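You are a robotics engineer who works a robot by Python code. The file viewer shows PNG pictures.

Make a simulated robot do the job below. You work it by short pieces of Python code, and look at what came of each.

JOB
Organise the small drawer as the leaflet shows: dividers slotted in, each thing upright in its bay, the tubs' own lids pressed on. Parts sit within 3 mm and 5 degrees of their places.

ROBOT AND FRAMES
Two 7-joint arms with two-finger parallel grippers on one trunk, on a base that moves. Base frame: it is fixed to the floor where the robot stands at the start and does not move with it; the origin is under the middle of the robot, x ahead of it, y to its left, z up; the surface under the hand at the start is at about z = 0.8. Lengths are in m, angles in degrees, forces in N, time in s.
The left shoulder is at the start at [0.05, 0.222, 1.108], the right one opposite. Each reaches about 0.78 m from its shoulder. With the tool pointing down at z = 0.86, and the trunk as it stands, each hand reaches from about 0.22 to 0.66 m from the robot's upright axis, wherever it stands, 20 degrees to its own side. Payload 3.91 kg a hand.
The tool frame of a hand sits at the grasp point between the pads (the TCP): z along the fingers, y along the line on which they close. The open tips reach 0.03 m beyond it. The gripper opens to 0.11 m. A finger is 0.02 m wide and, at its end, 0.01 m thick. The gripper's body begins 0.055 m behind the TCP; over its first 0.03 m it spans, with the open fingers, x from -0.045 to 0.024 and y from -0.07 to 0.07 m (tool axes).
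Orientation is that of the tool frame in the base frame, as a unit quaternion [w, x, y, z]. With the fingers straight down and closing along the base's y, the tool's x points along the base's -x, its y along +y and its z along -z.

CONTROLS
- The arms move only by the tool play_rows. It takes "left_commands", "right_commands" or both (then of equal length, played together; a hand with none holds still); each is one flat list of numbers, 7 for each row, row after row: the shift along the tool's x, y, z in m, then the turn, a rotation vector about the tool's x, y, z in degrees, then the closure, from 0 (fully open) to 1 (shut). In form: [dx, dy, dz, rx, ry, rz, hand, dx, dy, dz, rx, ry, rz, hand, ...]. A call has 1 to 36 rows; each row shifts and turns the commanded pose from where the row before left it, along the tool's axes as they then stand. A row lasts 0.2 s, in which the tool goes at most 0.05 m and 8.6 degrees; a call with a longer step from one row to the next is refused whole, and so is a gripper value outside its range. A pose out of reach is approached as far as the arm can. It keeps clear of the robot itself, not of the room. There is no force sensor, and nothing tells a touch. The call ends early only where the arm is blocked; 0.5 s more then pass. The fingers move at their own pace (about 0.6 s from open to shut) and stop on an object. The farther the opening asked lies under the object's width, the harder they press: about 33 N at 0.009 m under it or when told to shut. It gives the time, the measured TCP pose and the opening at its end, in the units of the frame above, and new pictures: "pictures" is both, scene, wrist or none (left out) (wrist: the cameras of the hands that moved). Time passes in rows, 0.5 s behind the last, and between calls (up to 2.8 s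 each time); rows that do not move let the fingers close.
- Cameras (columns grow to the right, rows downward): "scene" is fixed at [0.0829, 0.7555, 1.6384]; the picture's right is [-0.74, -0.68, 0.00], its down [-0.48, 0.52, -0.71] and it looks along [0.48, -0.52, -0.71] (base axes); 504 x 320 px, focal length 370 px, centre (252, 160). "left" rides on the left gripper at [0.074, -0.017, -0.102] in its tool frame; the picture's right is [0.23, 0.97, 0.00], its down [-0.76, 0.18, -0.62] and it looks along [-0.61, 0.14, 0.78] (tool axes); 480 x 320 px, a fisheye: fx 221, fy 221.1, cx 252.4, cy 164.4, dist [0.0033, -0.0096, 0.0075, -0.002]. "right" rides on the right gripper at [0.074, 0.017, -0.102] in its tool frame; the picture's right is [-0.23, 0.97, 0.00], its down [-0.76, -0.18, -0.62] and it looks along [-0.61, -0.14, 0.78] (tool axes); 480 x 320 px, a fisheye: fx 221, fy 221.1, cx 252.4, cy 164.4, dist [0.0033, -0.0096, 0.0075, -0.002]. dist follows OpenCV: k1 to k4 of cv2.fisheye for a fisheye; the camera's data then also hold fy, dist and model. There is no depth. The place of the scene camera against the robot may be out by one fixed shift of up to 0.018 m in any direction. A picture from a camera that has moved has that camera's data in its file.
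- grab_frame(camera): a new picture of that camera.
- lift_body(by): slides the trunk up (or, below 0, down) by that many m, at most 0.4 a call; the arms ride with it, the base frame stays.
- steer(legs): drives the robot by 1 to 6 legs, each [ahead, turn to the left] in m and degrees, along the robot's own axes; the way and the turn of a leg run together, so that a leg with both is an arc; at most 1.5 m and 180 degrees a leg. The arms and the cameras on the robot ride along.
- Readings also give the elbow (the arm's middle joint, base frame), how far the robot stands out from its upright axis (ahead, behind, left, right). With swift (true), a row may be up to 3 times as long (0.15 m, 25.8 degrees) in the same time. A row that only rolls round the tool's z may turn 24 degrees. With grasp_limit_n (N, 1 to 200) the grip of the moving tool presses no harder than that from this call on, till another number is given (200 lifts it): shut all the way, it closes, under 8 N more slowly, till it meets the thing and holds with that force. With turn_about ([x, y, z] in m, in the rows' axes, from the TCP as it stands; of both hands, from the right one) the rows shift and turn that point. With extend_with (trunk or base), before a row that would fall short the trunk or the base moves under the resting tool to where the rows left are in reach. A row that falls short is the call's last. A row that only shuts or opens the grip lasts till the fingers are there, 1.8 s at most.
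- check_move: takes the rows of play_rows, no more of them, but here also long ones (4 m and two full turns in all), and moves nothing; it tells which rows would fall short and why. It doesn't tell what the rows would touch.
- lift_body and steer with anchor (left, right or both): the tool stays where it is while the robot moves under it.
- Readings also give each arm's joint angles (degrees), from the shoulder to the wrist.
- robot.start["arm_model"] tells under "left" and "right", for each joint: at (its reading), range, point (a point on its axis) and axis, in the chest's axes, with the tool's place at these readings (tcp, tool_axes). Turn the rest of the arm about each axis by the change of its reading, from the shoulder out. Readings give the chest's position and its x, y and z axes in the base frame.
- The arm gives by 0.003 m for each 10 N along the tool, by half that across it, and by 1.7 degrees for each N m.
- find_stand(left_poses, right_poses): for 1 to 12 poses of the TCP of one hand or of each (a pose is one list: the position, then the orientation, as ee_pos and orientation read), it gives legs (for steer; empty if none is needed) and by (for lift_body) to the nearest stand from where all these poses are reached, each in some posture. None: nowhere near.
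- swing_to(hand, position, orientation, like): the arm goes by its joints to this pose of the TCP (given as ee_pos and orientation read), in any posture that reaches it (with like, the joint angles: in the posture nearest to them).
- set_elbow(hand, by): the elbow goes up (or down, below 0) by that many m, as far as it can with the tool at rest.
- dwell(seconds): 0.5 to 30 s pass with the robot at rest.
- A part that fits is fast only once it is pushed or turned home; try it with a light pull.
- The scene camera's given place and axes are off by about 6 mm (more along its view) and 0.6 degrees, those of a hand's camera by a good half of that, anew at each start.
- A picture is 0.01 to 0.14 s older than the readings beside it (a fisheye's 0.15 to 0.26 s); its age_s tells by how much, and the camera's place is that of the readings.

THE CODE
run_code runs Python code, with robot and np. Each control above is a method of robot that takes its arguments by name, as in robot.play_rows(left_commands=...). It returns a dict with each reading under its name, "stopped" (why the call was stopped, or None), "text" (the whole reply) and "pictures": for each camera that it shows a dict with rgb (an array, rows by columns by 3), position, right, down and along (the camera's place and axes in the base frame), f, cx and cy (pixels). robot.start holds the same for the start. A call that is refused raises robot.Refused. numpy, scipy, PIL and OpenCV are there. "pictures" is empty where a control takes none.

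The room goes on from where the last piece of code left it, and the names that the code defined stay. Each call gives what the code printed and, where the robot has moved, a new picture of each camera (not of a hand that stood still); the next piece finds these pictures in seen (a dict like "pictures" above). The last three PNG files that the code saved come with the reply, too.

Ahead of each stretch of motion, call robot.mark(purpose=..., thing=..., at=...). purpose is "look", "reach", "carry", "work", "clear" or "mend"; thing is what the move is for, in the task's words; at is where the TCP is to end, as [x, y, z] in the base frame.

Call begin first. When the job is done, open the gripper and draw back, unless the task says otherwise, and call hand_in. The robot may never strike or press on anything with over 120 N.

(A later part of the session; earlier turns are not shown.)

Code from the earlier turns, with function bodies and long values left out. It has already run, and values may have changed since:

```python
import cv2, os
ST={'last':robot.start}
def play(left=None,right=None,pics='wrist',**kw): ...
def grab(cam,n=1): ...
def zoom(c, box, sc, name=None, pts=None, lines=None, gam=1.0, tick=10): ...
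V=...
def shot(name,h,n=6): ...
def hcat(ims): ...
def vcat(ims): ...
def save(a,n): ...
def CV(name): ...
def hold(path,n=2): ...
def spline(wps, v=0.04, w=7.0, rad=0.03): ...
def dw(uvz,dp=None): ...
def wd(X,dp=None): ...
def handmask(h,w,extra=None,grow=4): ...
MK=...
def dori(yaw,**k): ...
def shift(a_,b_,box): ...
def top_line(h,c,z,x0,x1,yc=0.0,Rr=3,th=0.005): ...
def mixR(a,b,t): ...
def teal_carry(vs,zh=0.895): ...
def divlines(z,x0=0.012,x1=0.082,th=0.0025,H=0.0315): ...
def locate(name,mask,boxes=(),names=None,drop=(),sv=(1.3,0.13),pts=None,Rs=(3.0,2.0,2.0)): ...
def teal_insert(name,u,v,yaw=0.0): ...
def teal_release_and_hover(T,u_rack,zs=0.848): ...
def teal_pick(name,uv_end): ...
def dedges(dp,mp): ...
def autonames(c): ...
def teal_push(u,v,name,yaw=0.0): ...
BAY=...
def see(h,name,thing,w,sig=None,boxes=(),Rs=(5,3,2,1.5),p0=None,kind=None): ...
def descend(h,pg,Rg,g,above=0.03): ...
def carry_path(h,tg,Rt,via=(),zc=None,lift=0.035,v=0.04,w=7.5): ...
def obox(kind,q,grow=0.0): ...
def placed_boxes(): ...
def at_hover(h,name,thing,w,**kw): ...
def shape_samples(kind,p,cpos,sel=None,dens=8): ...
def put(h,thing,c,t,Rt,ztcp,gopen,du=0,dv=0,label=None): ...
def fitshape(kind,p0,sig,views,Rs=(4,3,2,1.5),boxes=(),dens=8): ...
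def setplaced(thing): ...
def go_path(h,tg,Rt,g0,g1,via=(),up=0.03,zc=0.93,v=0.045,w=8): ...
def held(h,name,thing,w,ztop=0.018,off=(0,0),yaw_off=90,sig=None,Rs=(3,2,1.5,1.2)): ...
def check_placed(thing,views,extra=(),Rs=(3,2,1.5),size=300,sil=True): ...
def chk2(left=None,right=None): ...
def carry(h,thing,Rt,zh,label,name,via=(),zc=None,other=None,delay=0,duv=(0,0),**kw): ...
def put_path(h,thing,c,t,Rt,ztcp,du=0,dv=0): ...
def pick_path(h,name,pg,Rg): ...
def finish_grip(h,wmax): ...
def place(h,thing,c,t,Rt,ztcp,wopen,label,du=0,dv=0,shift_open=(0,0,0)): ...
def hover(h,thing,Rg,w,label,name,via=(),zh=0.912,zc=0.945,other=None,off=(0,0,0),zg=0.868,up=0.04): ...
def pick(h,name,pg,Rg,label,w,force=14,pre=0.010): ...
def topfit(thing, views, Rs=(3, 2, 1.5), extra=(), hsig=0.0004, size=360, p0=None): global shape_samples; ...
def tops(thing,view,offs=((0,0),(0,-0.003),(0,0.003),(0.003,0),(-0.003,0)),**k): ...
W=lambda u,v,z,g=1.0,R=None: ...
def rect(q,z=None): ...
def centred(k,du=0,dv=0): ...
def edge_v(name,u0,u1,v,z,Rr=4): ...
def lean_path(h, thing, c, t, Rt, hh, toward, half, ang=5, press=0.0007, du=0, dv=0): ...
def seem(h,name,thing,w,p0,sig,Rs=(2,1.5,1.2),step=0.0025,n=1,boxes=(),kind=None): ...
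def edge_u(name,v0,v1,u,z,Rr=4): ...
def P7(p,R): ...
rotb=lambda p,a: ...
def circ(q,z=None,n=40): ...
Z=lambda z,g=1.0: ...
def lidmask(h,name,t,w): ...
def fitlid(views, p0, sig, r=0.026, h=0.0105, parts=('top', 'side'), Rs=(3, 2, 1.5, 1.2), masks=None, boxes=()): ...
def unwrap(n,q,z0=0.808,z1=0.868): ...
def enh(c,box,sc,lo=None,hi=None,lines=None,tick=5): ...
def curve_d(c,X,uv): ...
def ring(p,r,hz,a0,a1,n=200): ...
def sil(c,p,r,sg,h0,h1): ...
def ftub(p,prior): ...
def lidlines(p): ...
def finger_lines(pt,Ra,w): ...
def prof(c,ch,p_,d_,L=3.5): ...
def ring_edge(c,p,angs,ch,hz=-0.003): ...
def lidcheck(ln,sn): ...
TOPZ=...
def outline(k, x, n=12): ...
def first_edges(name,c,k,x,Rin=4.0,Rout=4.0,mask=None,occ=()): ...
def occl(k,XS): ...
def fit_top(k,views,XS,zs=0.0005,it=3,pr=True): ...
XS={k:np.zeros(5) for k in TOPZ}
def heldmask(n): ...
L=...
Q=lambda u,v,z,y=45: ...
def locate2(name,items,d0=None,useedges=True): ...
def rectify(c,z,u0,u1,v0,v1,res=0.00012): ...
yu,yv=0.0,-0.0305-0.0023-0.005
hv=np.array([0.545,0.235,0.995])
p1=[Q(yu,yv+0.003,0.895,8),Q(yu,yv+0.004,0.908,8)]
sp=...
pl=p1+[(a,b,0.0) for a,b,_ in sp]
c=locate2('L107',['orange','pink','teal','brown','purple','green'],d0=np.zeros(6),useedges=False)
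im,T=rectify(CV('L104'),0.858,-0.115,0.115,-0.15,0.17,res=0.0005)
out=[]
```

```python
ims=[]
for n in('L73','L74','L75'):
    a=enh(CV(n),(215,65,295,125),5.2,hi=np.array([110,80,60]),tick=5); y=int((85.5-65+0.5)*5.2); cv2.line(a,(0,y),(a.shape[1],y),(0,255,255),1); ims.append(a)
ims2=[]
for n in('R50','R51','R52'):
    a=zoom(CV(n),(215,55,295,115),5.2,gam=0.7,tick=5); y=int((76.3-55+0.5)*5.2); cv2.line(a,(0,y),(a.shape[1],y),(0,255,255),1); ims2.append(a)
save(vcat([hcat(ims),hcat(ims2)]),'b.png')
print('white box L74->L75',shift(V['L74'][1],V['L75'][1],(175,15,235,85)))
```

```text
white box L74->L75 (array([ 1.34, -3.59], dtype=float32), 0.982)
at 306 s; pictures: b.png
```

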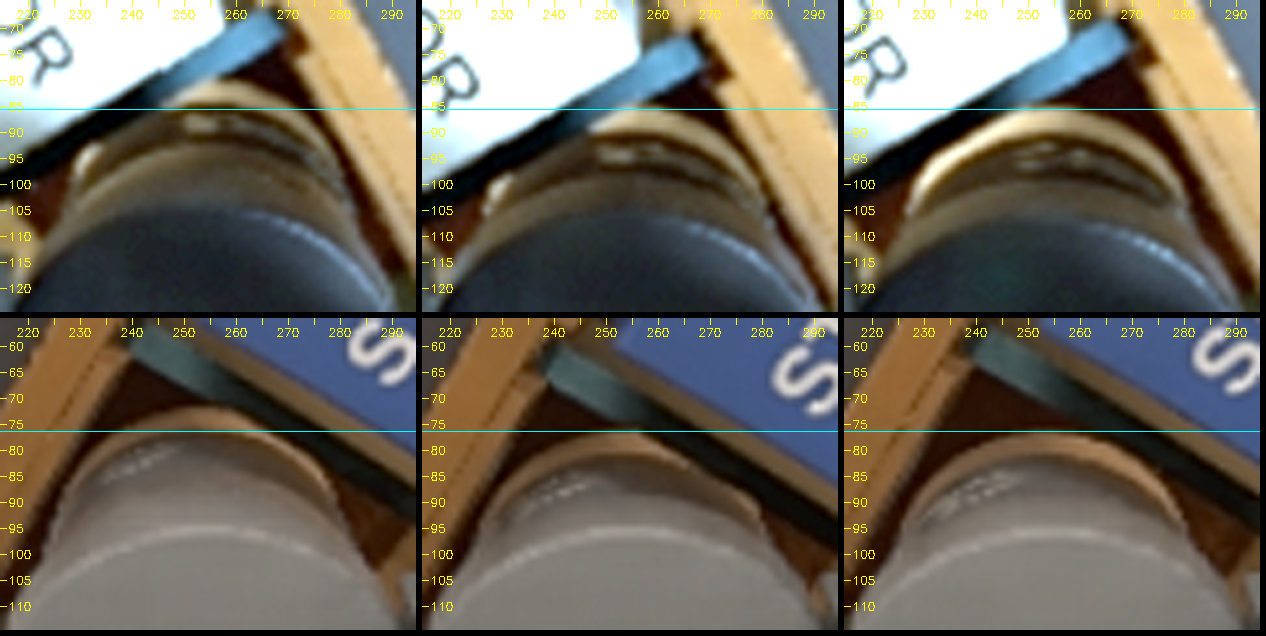

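Request:
hand_in()

```text
Handed in.
```

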